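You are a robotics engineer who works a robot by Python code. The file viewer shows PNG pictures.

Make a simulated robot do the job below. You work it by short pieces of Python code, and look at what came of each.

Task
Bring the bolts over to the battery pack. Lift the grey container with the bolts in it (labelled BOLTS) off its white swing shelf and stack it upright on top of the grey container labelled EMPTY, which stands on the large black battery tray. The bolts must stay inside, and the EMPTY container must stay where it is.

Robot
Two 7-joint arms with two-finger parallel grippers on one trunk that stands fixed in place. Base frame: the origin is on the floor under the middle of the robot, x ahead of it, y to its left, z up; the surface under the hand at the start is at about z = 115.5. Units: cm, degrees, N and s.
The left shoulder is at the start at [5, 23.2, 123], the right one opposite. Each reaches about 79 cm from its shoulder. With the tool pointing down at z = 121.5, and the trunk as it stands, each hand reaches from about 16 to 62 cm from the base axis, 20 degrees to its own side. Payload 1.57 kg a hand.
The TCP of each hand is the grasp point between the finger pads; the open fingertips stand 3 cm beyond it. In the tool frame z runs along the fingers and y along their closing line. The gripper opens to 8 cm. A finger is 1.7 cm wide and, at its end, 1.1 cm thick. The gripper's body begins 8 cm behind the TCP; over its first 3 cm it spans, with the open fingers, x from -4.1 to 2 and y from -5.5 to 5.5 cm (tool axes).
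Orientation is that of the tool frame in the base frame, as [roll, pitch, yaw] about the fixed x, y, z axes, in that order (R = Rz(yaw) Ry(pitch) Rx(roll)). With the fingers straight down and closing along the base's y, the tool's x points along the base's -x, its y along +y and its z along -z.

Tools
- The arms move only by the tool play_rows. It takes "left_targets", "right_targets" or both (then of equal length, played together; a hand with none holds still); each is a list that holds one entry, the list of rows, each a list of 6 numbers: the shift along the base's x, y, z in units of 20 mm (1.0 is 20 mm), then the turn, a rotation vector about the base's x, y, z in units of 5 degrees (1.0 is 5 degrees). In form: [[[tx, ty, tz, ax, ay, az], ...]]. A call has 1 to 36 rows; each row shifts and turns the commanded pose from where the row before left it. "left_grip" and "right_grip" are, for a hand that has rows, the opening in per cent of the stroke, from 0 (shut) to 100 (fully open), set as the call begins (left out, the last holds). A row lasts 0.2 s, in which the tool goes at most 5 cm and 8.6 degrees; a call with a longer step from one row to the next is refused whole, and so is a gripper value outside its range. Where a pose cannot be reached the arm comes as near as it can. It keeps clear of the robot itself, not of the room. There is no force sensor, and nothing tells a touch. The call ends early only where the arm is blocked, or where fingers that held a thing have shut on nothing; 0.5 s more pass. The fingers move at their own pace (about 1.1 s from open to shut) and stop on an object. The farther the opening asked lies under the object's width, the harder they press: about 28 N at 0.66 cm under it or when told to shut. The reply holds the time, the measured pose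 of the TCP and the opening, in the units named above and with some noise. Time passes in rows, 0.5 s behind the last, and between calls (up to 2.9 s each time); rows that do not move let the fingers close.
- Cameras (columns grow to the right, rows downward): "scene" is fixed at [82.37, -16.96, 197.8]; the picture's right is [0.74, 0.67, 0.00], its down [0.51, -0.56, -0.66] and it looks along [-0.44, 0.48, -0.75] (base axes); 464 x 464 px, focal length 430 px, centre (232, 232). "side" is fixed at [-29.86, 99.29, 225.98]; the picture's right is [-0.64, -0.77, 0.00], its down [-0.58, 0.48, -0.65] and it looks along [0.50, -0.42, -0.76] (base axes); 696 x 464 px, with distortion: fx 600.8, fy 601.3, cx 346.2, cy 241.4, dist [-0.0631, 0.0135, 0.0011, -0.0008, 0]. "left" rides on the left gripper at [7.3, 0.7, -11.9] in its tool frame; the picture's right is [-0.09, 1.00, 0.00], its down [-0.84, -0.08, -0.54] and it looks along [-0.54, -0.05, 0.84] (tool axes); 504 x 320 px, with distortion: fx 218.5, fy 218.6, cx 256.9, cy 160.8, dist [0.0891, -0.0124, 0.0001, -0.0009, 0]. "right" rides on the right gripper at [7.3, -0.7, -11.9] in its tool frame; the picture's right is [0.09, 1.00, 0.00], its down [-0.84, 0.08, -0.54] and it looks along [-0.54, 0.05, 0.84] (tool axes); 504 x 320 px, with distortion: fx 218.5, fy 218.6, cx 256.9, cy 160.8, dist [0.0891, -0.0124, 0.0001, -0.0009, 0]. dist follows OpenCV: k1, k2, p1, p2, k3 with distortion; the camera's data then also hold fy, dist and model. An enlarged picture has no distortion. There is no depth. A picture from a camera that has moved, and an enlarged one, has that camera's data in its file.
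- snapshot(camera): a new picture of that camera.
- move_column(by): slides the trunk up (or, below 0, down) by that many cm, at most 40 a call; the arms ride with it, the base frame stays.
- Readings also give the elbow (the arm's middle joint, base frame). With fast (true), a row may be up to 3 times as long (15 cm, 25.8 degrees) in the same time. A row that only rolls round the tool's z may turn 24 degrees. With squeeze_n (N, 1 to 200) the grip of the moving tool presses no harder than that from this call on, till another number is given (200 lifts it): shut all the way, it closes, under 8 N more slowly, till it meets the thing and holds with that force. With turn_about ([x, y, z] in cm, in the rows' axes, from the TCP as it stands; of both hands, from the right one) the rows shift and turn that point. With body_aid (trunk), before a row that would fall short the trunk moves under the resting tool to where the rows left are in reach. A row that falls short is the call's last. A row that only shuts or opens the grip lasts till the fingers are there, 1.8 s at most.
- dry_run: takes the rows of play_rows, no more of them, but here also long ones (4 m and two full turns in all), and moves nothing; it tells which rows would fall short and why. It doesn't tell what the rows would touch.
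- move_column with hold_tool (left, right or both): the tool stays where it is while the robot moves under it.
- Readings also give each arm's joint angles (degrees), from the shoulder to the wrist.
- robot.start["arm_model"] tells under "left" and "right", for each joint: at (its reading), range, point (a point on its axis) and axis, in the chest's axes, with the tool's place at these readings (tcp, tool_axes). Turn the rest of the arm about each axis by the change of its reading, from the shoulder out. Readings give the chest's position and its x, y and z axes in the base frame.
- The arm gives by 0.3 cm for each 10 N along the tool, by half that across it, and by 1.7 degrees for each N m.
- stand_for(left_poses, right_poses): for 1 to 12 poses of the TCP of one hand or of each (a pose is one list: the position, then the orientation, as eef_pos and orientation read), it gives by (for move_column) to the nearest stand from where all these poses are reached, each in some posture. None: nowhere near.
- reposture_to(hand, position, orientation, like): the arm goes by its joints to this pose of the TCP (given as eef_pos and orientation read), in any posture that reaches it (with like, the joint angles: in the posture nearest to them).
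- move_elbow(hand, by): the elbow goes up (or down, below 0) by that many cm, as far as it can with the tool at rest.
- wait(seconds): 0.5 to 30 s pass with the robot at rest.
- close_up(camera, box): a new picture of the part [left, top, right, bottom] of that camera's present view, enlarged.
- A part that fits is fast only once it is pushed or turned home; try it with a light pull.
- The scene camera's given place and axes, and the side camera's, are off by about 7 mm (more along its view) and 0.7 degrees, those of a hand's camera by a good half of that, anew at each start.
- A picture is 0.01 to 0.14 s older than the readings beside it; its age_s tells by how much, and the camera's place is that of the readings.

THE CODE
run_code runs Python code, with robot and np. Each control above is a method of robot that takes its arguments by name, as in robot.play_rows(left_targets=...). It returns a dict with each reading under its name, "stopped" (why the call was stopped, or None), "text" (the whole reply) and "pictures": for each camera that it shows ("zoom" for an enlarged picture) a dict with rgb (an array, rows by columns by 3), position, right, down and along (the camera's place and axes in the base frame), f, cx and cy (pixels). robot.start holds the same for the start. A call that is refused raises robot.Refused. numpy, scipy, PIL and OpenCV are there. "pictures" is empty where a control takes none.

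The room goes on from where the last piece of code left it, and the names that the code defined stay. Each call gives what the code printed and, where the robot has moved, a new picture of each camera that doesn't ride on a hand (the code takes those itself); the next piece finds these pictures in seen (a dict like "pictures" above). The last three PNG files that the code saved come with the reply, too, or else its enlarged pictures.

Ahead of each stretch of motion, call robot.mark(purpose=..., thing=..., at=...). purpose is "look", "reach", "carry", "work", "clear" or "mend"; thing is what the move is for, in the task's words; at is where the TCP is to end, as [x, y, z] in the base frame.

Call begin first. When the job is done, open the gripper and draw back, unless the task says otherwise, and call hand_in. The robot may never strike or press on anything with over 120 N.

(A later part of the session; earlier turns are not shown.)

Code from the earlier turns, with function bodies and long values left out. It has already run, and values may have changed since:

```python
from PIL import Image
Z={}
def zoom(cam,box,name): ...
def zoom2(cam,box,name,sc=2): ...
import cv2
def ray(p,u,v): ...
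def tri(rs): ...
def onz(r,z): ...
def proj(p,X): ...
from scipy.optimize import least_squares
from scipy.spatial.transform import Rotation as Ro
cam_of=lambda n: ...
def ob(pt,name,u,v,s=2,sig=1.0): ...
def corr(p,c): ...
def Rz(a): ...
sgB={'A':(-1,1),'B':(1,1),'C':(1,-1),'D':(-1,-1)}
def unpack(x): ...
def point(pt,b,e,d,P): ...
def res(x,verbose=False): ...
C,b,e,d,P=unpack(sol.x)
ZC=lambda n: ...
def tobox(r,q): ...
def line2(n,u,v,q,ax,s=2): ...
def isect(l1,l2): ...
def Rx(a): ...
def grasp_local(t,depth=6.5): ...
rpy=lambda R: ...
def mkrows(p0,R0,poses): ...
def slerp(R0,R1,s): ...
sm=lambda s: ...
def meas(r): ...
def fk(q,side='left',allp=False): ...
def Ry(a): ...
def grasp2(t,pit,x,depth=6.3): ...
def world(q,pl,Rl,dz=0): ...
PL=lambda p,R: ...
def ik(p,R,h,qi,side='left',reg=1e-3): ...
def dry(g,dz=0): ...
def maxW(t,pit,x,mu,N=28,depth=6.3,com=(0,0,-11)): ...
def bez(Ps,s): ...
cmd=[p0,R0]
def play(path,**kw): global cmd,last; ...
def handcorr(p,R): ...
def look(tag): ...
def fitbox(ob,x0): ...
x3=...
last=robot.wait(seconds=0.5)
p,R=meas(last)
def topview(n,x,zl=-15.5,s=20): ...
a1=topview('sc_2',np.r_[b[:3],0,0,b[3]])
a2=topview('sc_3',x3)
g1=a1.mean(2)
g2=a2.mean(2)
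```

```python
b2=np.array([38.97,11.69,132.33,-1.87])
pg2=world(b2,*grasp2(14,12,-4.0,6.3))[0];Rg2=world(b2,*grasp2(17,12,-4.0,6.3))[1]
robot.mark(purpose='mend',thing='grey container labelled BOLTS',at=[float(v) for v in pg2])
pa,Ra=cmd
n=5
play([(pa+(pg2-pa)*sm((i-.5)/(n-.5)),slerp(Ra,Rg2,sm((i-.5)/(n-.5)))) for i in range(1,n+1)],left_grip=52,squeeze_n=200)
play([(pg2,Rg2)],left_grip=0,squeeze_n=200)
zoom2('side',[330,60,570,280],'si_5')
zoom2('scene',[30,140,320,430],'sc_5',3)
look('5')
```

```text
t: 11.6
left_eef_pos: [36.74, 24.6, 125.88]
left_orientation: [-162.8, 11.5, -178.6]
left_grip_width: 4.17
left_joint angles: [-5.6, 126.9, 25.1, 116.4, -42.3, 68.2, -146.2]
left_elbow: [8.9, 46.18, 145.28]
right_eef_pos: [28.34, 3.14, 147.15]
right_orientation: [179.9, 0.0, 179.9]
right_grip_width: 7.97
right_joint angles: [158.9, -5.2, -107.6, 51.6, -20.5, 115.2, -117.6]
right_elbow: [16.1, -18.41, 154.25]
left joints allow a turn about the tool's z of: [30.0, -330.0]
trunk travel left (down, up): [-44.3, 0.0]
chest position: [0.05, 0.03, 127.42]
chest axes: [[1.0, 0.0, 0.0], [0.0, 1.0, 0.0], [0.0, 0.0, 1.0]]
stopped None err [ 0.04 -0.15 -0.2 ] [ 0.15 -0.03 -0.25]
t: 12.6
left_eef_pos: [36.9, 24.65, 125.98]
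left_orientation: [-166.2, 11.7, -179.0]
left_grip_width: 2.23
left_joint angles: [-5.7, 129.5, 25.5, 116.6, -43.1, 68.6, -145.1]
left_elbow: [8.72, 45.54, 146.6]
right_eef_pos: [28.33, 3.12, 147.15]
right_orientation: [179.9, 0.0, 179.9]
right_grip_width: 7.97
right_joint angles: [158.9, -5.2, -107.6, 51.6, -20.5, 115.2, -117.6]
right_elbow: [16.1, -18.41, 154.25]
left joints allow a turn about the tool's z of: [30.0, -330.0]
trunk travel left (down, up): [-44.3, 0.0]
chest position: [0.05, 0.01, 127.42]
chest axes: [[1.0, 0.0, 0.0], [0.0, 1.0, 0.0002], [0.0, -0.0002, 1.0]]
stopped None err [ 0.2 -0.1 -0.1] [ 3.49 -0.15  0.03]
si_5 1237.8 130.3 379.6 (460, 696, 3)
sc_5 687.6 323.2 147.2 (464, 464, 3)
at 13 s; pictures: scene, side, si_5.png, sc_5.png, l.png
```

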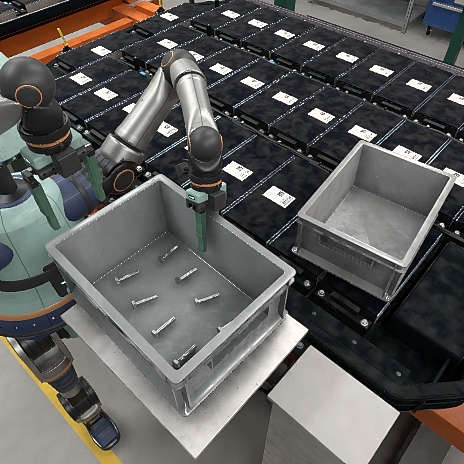

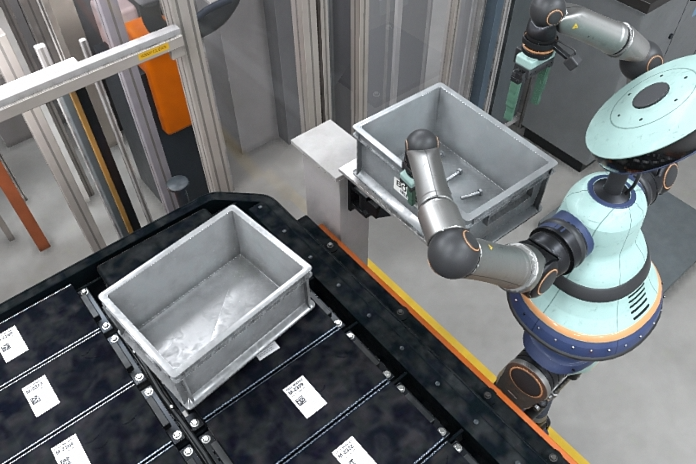

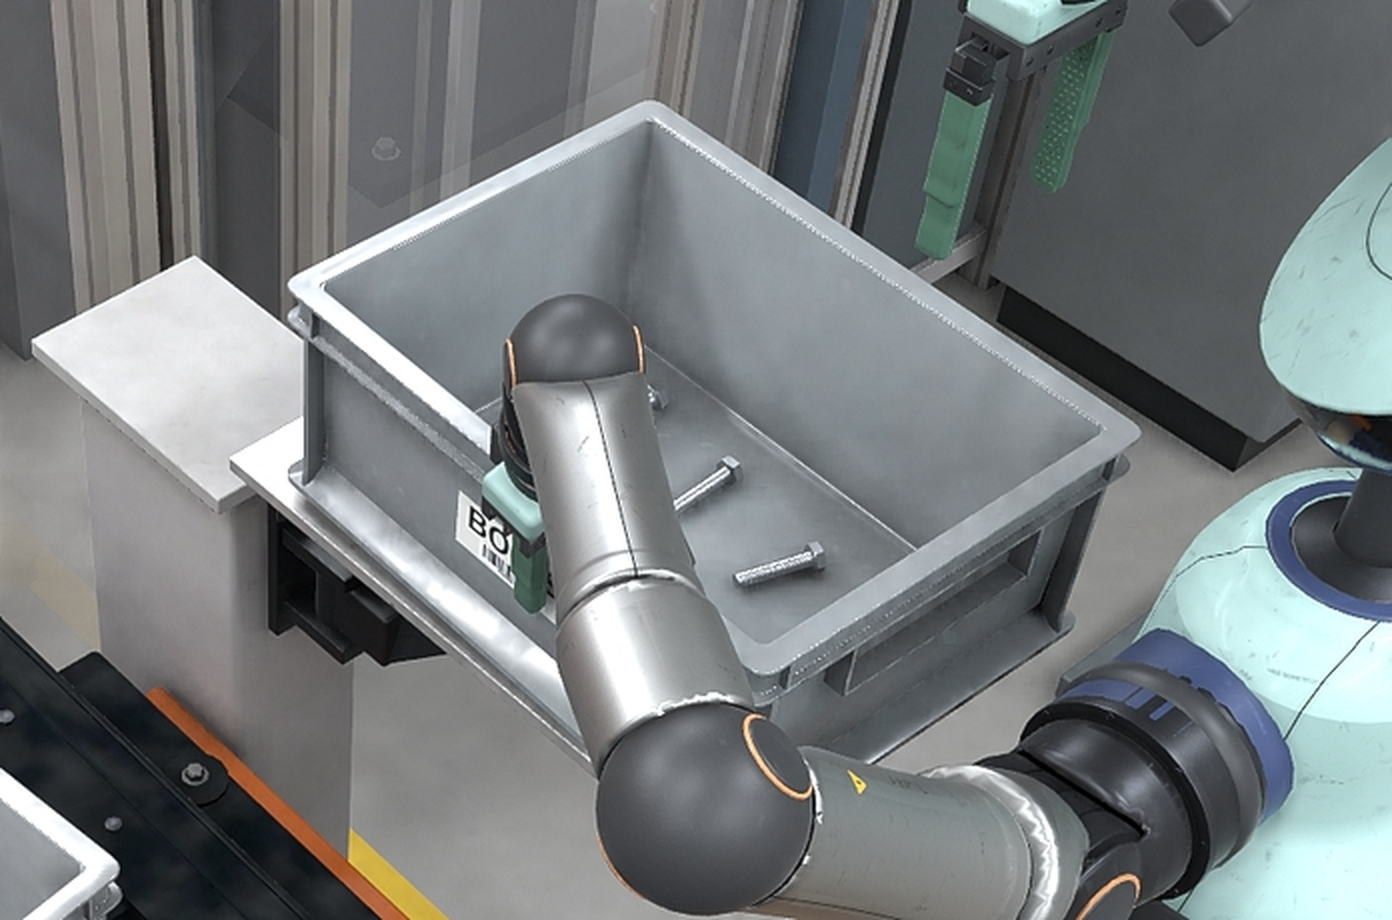

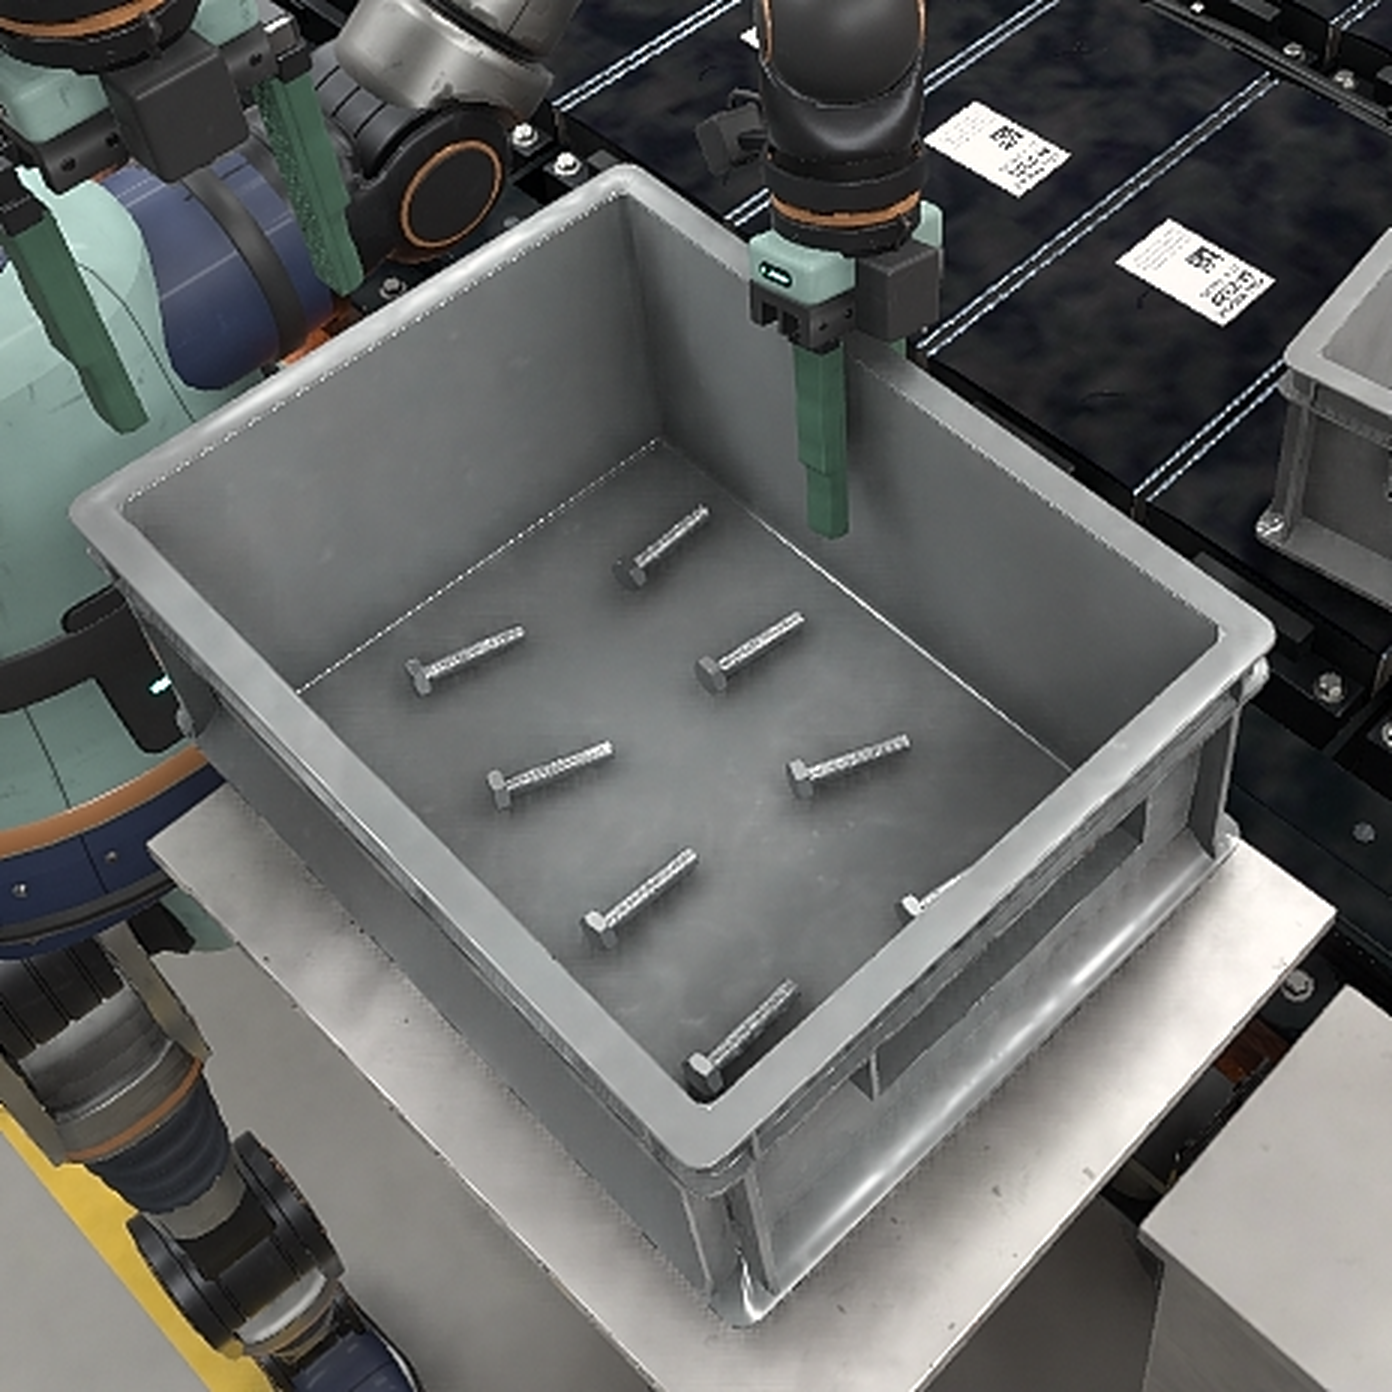

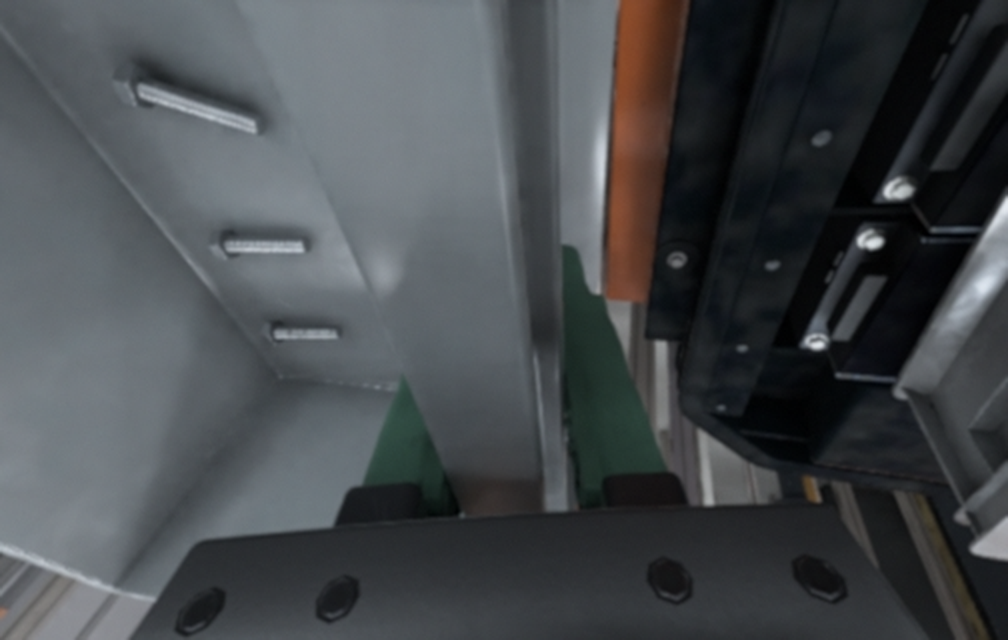

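```python
tgt=pg2+[0,0,1.6]
robot.mark(purpose='carry',thing='grey container labelled BOLTS',at=[float(v) for v in tgt])
n=6
play([(pg2+(tgt-pg2)*sm(i/n),Rg2) for i in range(1,n+1)])
zoom2('side',[330,60,570,280],'si_6')
zoom2('scene',[30,140,320,430],'sc_6',3)
look('6')
```

```text
t: 14.6
left_eef_pos: [36.78, 24.88, 127.56]
left_orientation: [-163.2, 11.4, -178.6]
left_grip_width: 2.23
left_joint angles: [-4.8, 127.8, 26.4, 114.3, -40.8, 71.0, -146.4]
left_elbow: [8.41, 45.75, 145.84]
right_eef_pos: [28.4, 3.17, 147.22]
right_orientation: [179.9, 0.0, 179.9]
right_grip_width: 7.97
right_joint angles: [158.9, -5.2, -107.6, 51.5, -20.5, 115.2, -117.6]
right_elbow: [16.16, -18.46, 154.19]
left joints allow a turn about the tool's z of: [30.0, -330.0]
trunk travel left (down, up): [-44.3, 0.0]
chest position: [0.11, 0.07, 127.42]
chest axes: [[1.0, 0.0, -0.0007], [0.0, 1.0, -0.0004], [0.0007, 0.0004, 1.0]]
stopped None err [ 0.08  0.13 -0.12] [ 0.54  0.08 -0.18]
si_6 1237.8 130.3 379.6 (460, 696, 3)
sc_6 687.6 323.2 147.2 (464, 464, 3)
at 15 s; pictures: scene, side, si_6.png, sc_6.png, l.png
```

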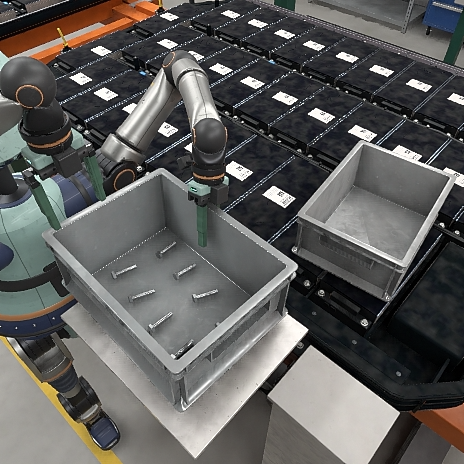

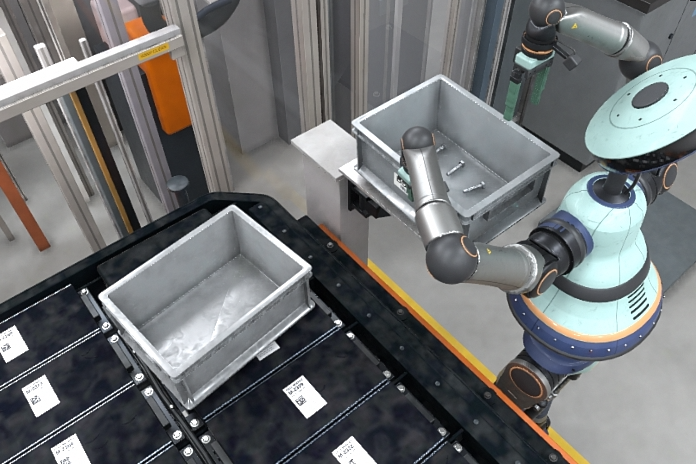

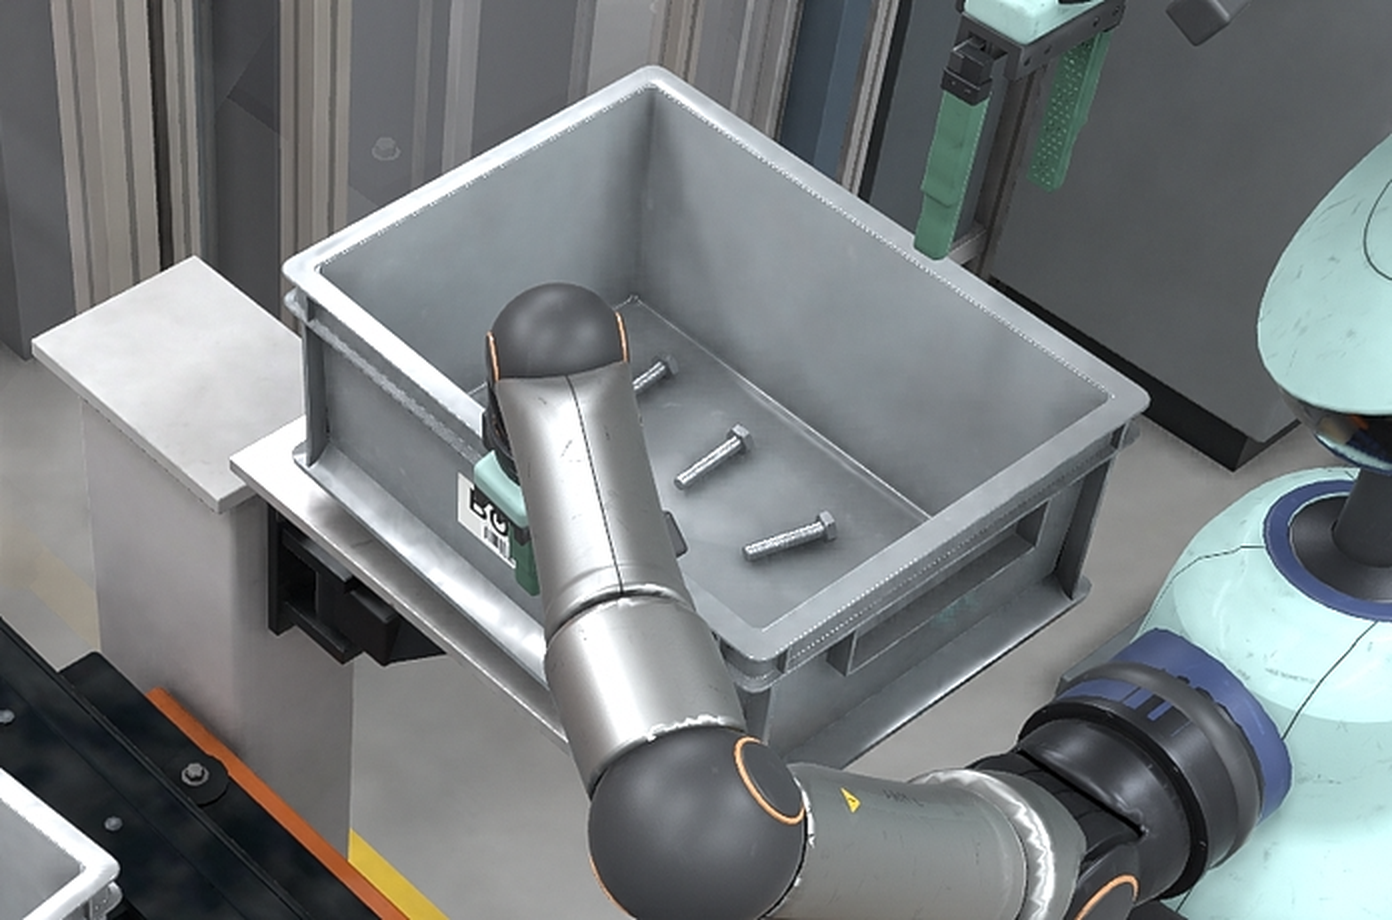

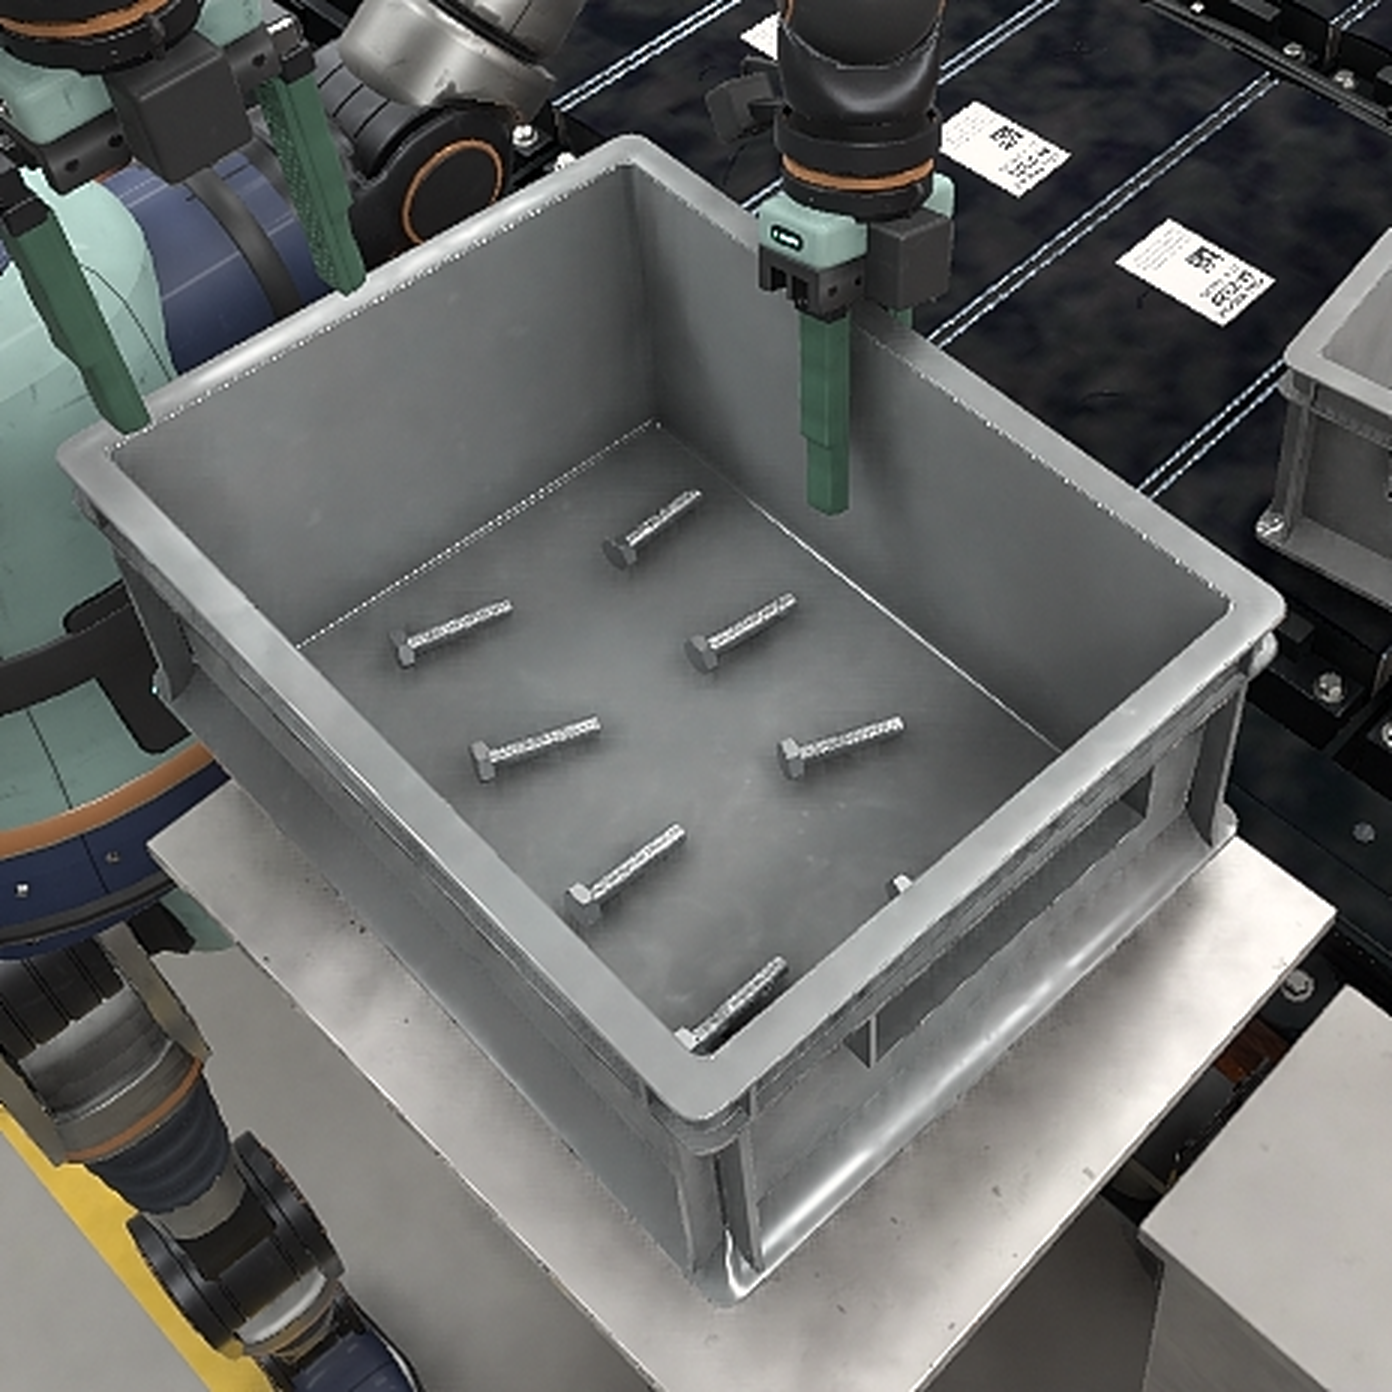

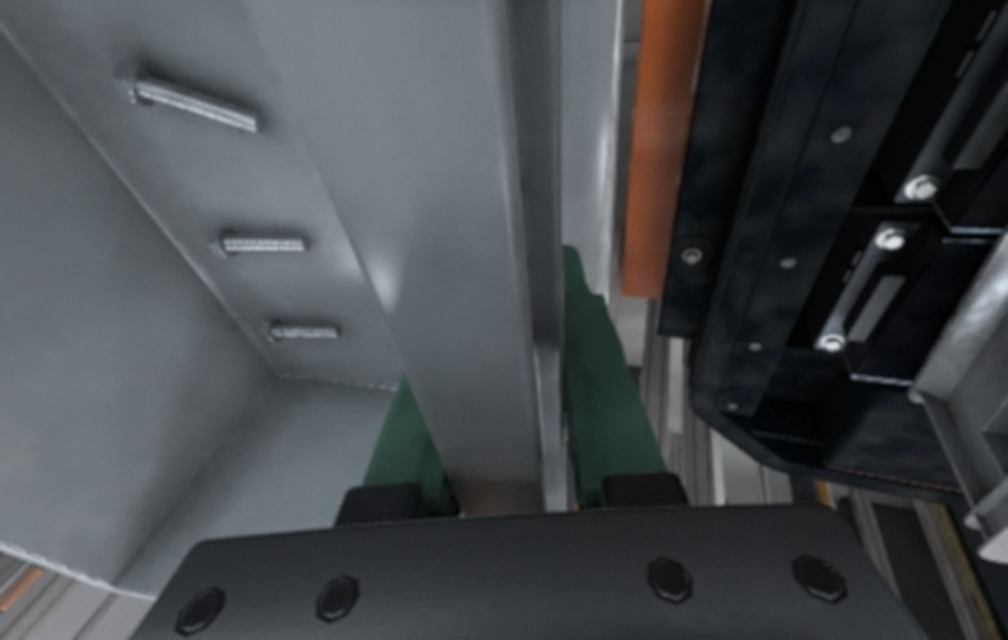

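```python
x6=fitbox([('A','sc_6',631,160,3),('B','sc_6',1235,602,3),('C','sc_6',700,1059,3),('D','sc_6',103,450,3),('Af','sc_6',654,421,3),('B','si_6',315,266,2),('C','si_6',652,82,2),('D','si_6',1117,397,2),('A','si_6',760,634,2),('Cf','si_6',634,297,2)],np.r_[b[:3],0,0,b[3]])
print(x6)
pm,Rm=meas(last)
Rb=Ro.from_euler('xyz',x6[3:],degrees=True).as_matrix()
# commanded tool pose in the box frame (includes the small sag)
Gc=(Rb.T@(cmd[0]-x6[:3]),Rb.T@cmd[1]);print(Gc[0],rpy(Gc[1]))
print('measured',Rb.T@(pm-x6[:3]),rpy(Rb.T@Rm))
ph,Rh=world(e,*Gc,17+1.6)
pa,Ra=cmd
Rlev=Rz(x6[5])@Gc[1]
n=34
mj=lambda s:(lambda x:x**3*(10-15*x+6*x*x))(np.clip(s,0,1))
carry=[]
for i in range(1,n+1):
    s=i/n;u=sm((s-.04)/.96)
    p=pa+(ph-pa)*u
    ztop=129.2
    p[2]=pa[2]+(ztop-pa[2])*sm(s/.18)+(ph[2]-ztop)*sm((s-.6)/.4)
    R=Rz((e[3]-x6[5])*u)@slerp(Ra,Rlev,sm(s/.3))
    carry.append((p,R))
for p,R in carry[1::3]+carry[-1:]:
    RB=R@Gc[1].T;cB=p-RB@Gc[0]
    print(p,[ (cB+RB@[20*sx,15*sy,-17]).round(1).tolist() for sx,sy in sgB.values()])
rows=mkrows(pa,Ra,carry);print(np.abs(rows).max(0))
print(robot.dry_run(left_targets=[rows+mkrows(*carry[-1],[(ph-[0,0,2.7],Rh),(ph-[0,0,2.7]-13*Rh[:,2],Rh)])])['text'])
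```

```text
res [-1.2 -0.5  0.8 -0.4  0.   0.6 -0.2  0.3 -0.  -0.2 -0.6  0.7  1.1 -0.
 -0.2  0.3 -0.6  0.1  0.4 -0.5]
[ 38.87  12.25 134.56  -2.99  -0.13  -2.26]
[-2.67 12.75 -6.21] [-165.7    11.53 -176.66]
measured [-2.6  12.88 -6.33] [-166.26   11.44 -176.94]
[ 36.71  24.8  128.06] [[19.5, 27.2, 117.1], [59.5, 25.7, 117.2], [58.3, -4.2, 118.6], [18.4, -2.8, 118.6]]
[ 36.89  26.29 129.07] [[19.5, 27.9, 118.2], [59.5, 28.7, 118.2], [60.1, -1.3, 119.1], [20.1, -2.1, 119.0]]
[ 37.29  29.54 129.2 ] [[19.8, 29.2, 118.4], [59.4, 35.0, 118.4], [63.8, 5.3, 118.6], [24.2, -0.5, 118.6]]
[ 37.86  34.13 129.2 ] [[20.7, 30.8, 118.4], [58.6, 43.5, 118.4], [68.2, 15.0, 118.4], [30.2, 2.3, 118.4]]
[ 38.53  39.65 129.2 ] [[22.5, 32.7, 118.4], [56.9, 53.2, 118.4], [72.2, 27.4, 118.4], [37.8, 6.9, 118.4]]
[ 39.28  45.68 129.2 ] [[25.2, 35.3, 118.4], [54.0, 63.1, 118.4], [74.9, 41.5, 118.4], [46.1, 13.7, 118.4]]
[ 40.03  51.8  129.2 ] [[28.8, 38.4, 118.4], [50.3, 72.1, 118.4], [75.6, 56.0, 118.4], [54.2, 22.3, 118.4]]
[ 40.74  57.6  129.  ] [[32.8, 42.0, 118.2], [46.2, 79.7, 118.2], [74.5, 69.6, 118.2], [61.1, 32.0, 118.2]]
[ 41.36  62.66 128.42] [[36.6, 45.8, 117.6], [42.4, 85.4, 117.6], [72.1, 81.0, 117.6], [66.3, 41.5, 117.6]]
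[ 41.84  66.57 127.74] [[39.7, 49.2, 116.9], [39.5, 89.2, 116.9], [69.5, 89.4, 116.9], [69.7, 49.4, 116.9]]
[ 42.13  68.9  127.22] [[41.5, 51.4, 116.4], [37.7, 91.3, 116.4], [67.6, 94.1, 116.4], [71.4, 54.3, 116.4]]
[ 42.19  69.39 127.09] [[41.9, 51.9, 116.3], [37.4, 91.7, 116.3], [67.2, 95.0, 116.3], [71.7, 55.3, 116.3]]
[0.13 1.03 0.18 0.09 0.01 0.91]
every row is in reach
at 15 s; pictures: scene, side
```

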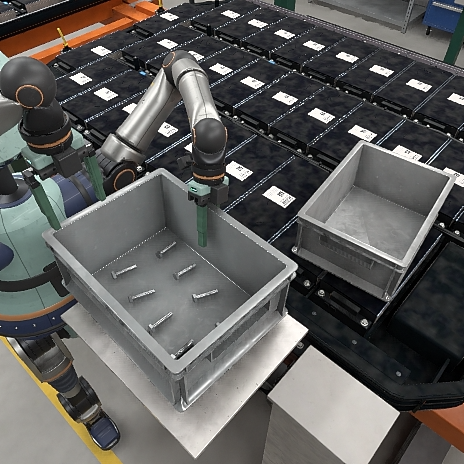

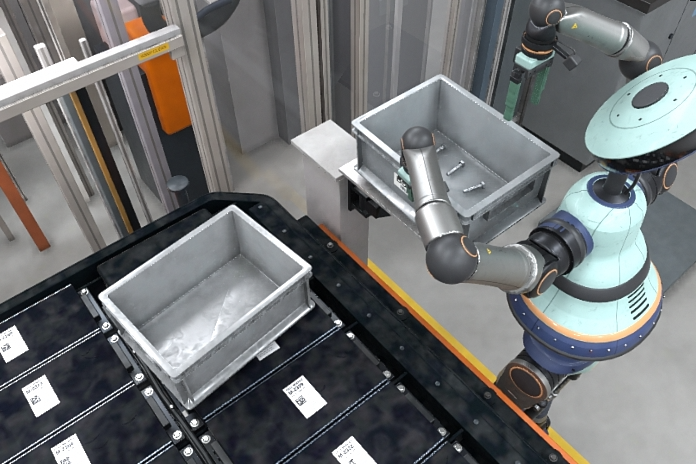

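```python
ph,Rh=world(e,*Gc,17+2.3)
carry=[]
for i in range(1,n+1):
    s=i/n;u=sm((s-.04)/.96)
    p=pa+(ph-pa)*u
    p[2]=pa[2]+(ztop-pa[2])*sm(s/.2)+(ph[2]-ztop)*sm((s-.65)/.35)
    carry.append((p,Rz((e[3]-x6[5])*u)@slerp(Ra,Rlev,sm(s/.5))))
dr=robot.dry_run(left_targets=[mkrows(pa,Ra,carry)])['text'];print(dr)
if 'every row is in reach' in dr:
    robot.mark(purpose='carry',thing='grey container labelled BOLTS',at=[float(v) for v in ph])
    play(carry)
    zoom2('side',[50,130,350,430],'si_7')
    zoom2('scene',[240,80,464,320],'sc_7',3)
    look('7')
```

```text
every row is in reach
t: 22.1
left_eef_pos: [42.14, 69.23, 127.28]
left_orientation: [-166.7, 10.6, -80.7]
left_grip_width: 2.24
left_joint angles: [-33.6, 130.0, 2.0, 33.2, -43.9, 82.1, -121.4]
left_elbow: [17.14, 45.54, 141.66]
right_eef_pos: [28.46, 3.51, 147.17]
right_orientation: [179.9, 0.0, 179.9]
right_grip_width: 7.97
right_joint angles: [158.9, -5.7, -107.7, 50.0, -20.5, 116.2, -117.9]
right_elbow: [16.13, -18.74, 153.99]
left joints allow a turn about the tool's z of: [50.0, -310.0]
trunk travel left (down, up): [-43.9, 0.4]
chest position: [0.26, 0.22, 126.96]
chest axes: [[1.0, 0.0, -0.0012], [0.0, 1.0, -0.0017], [0.0012, 0.0017, 1.0]]
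stopped None err [-0.05 -0.16 -0.51] [-1.08  0.82 -0.32]
si_7 904.7 568.2 170.6 (460, 696, 3)
sc_7 830.8 15.5 293.9 (464, 464, 3)
at 22 s; pictures: scene, side, si_7.png, sc_7.png, l.png
```

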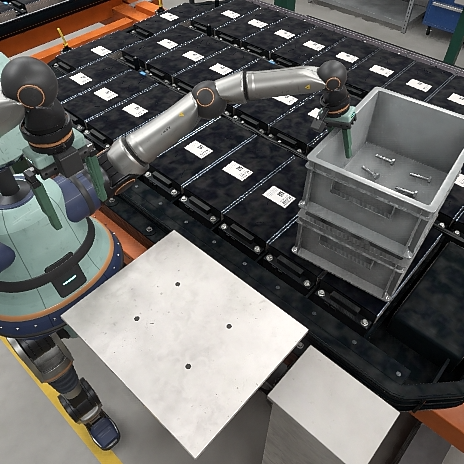

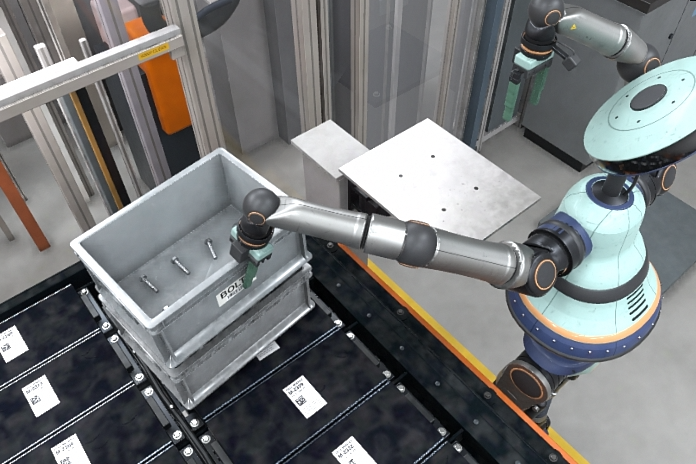

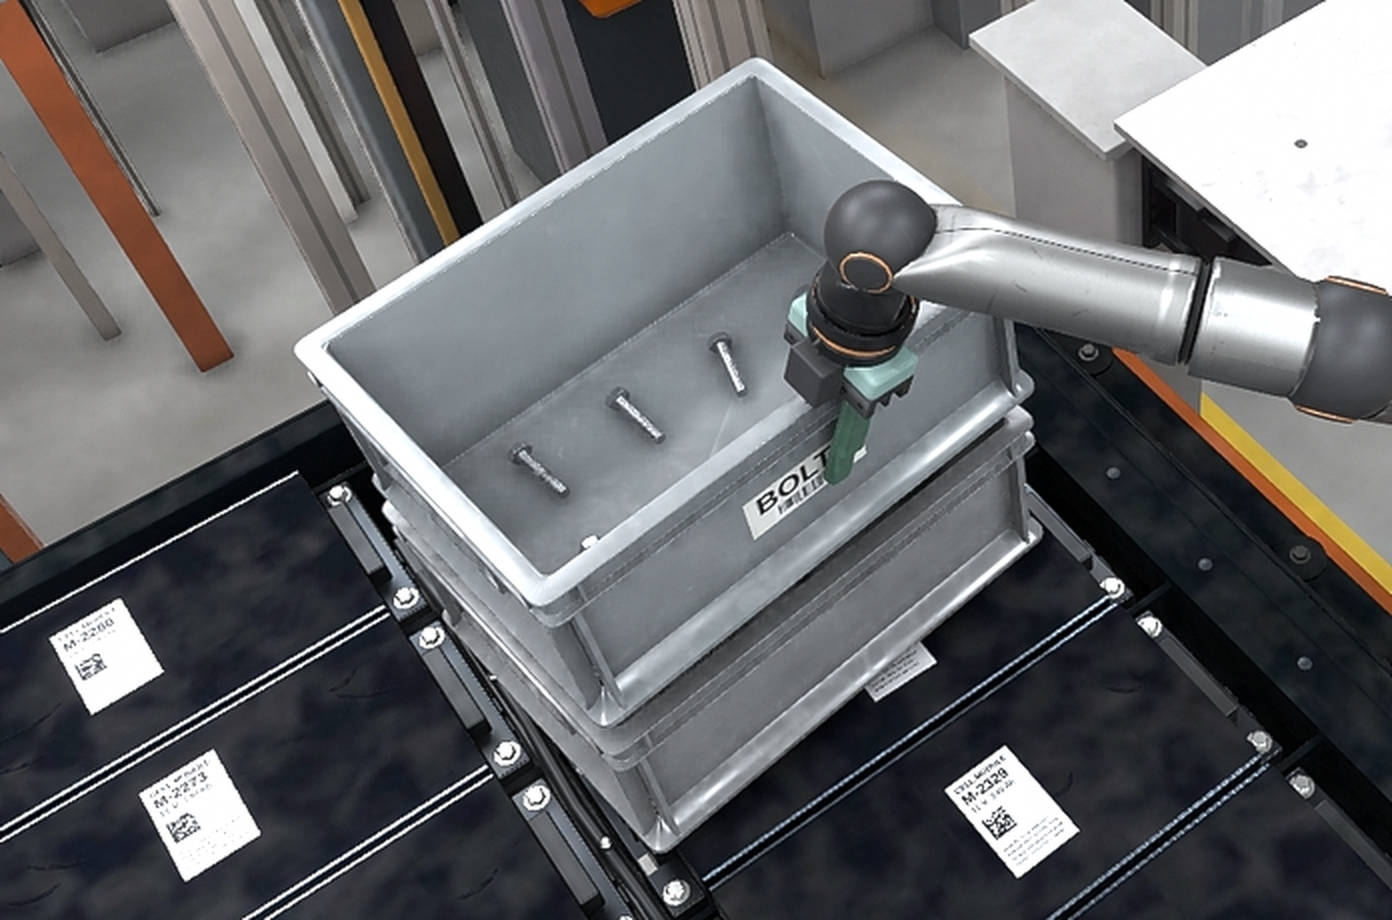

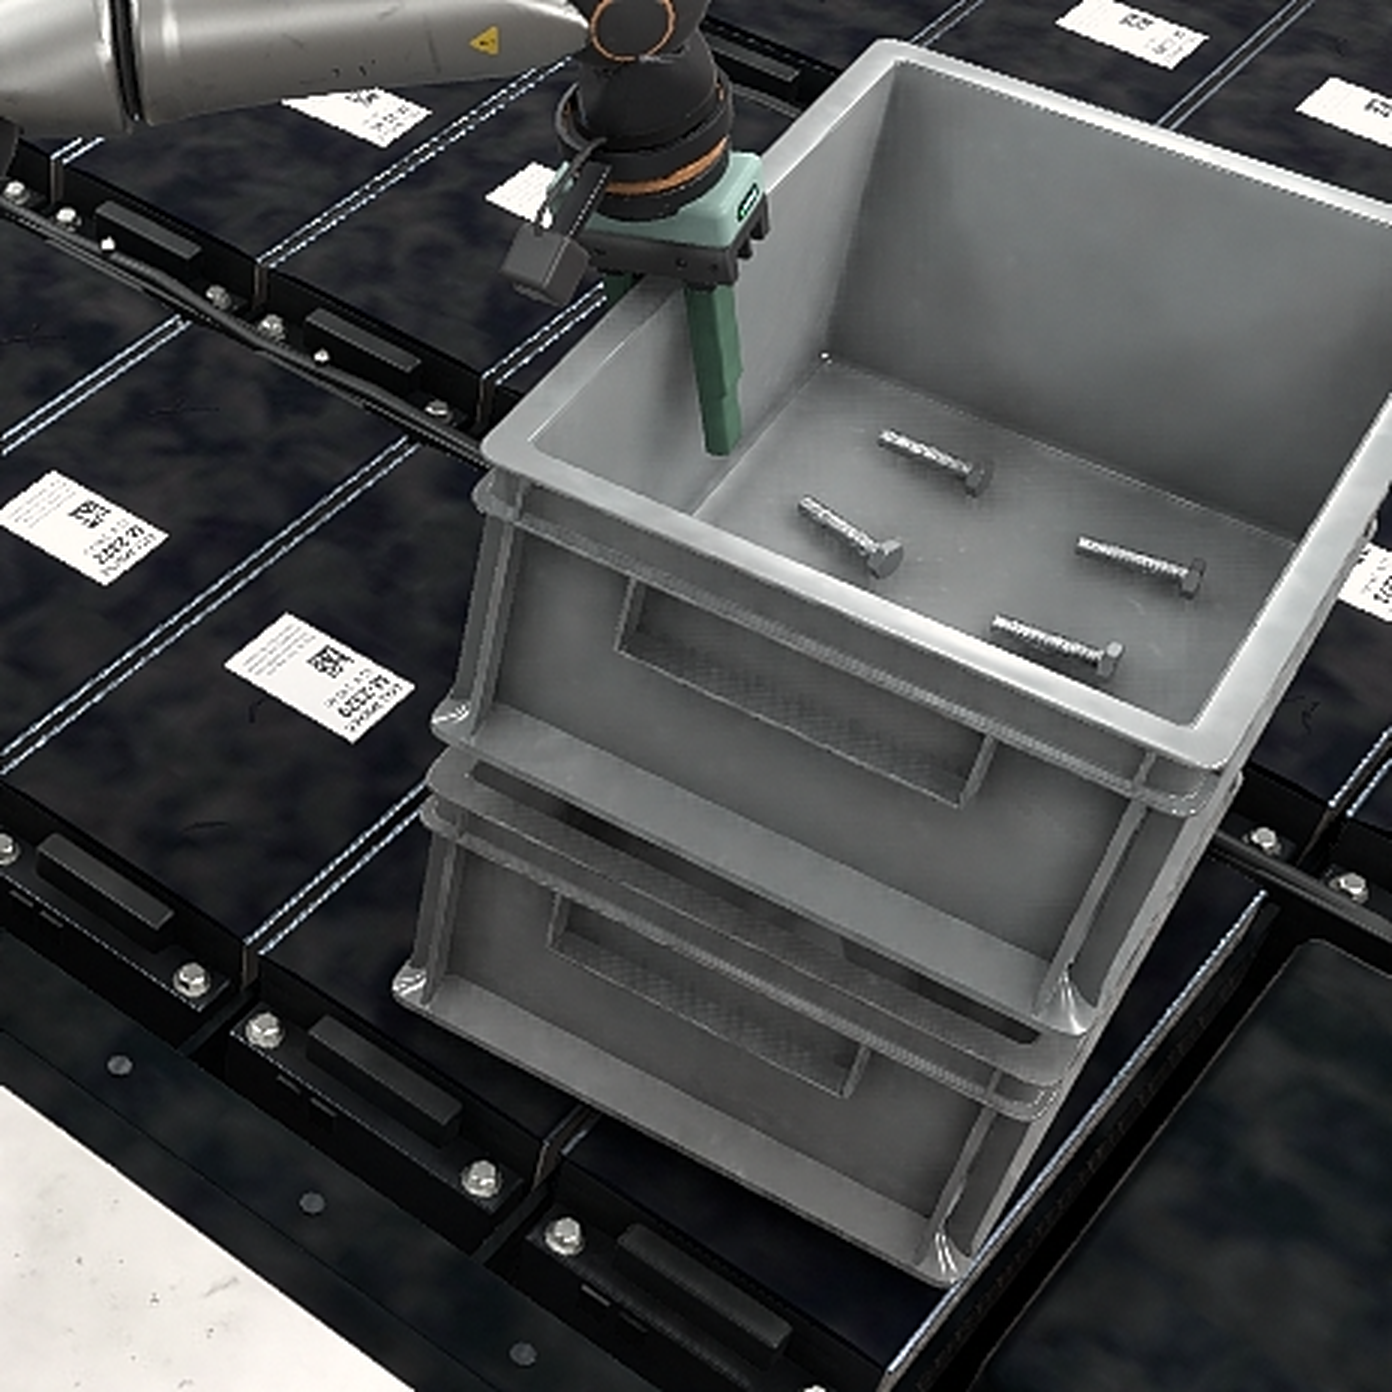

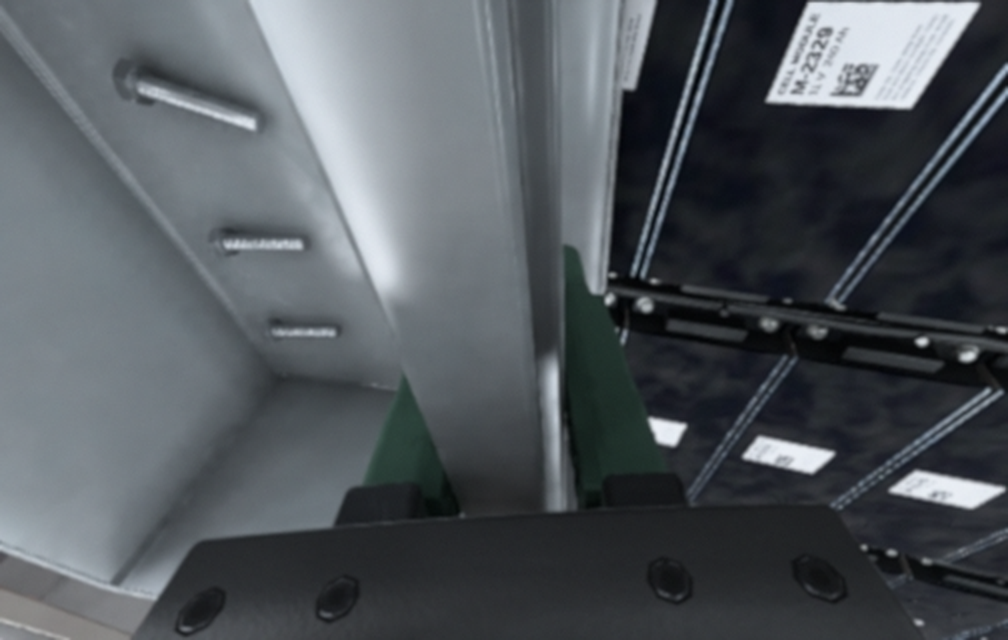

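```python
x7=fitbox([('A','sc_7',528,443,3),('B','sc_7',895,57,3),('D','sc_7',1192,735,3),('Bf','sc_7',825,355,3),('D','si_7',753,72,2),('C','si_7',323,347,2),('B','si_7',543,579,2),('Df','si_7',791,234,2)],np.r_[e[:3]+[0,0,19],0,0,e[3]])
print(x7,e)
RB=Ro.from_euler('xyz',x7[3:],degrees=True).as_matrix()
print('foot centre',x7[:3]+RB@[0,0,-17])
zoom2('scene',[285,180,365,260],'sc_7a',3)
zoom2('scene',[365,222,445,302],'sc_7b',3)
zoom2('side',[110,315,230,415],'si_7a')
```

```text
res [ 0.1  0.1  1.8  0.5 -0.4 -0.4 -0.4 -0.2  0.1  1.1 -0.5  0.2  0.8 -0.5
 -0.2 -0.7]
[ 54.88  73.39 133.45   1.1    1.45  96.25] [ 54.55  73.48 114.7   96.48]
foot centre [ 54.6   72.93 116.46]
sc_7a 2492.5 -307.4 301.6 (464, 464, 3)
sc_7b 2492.5 -771.4 58.0 (464, 464, 3)
si_7a 2708.9 1149.9 -332.2 (460, 696, 3)
at 22 s; pictures: sc_7a.png, sc_7b.png, si_7a.png
```

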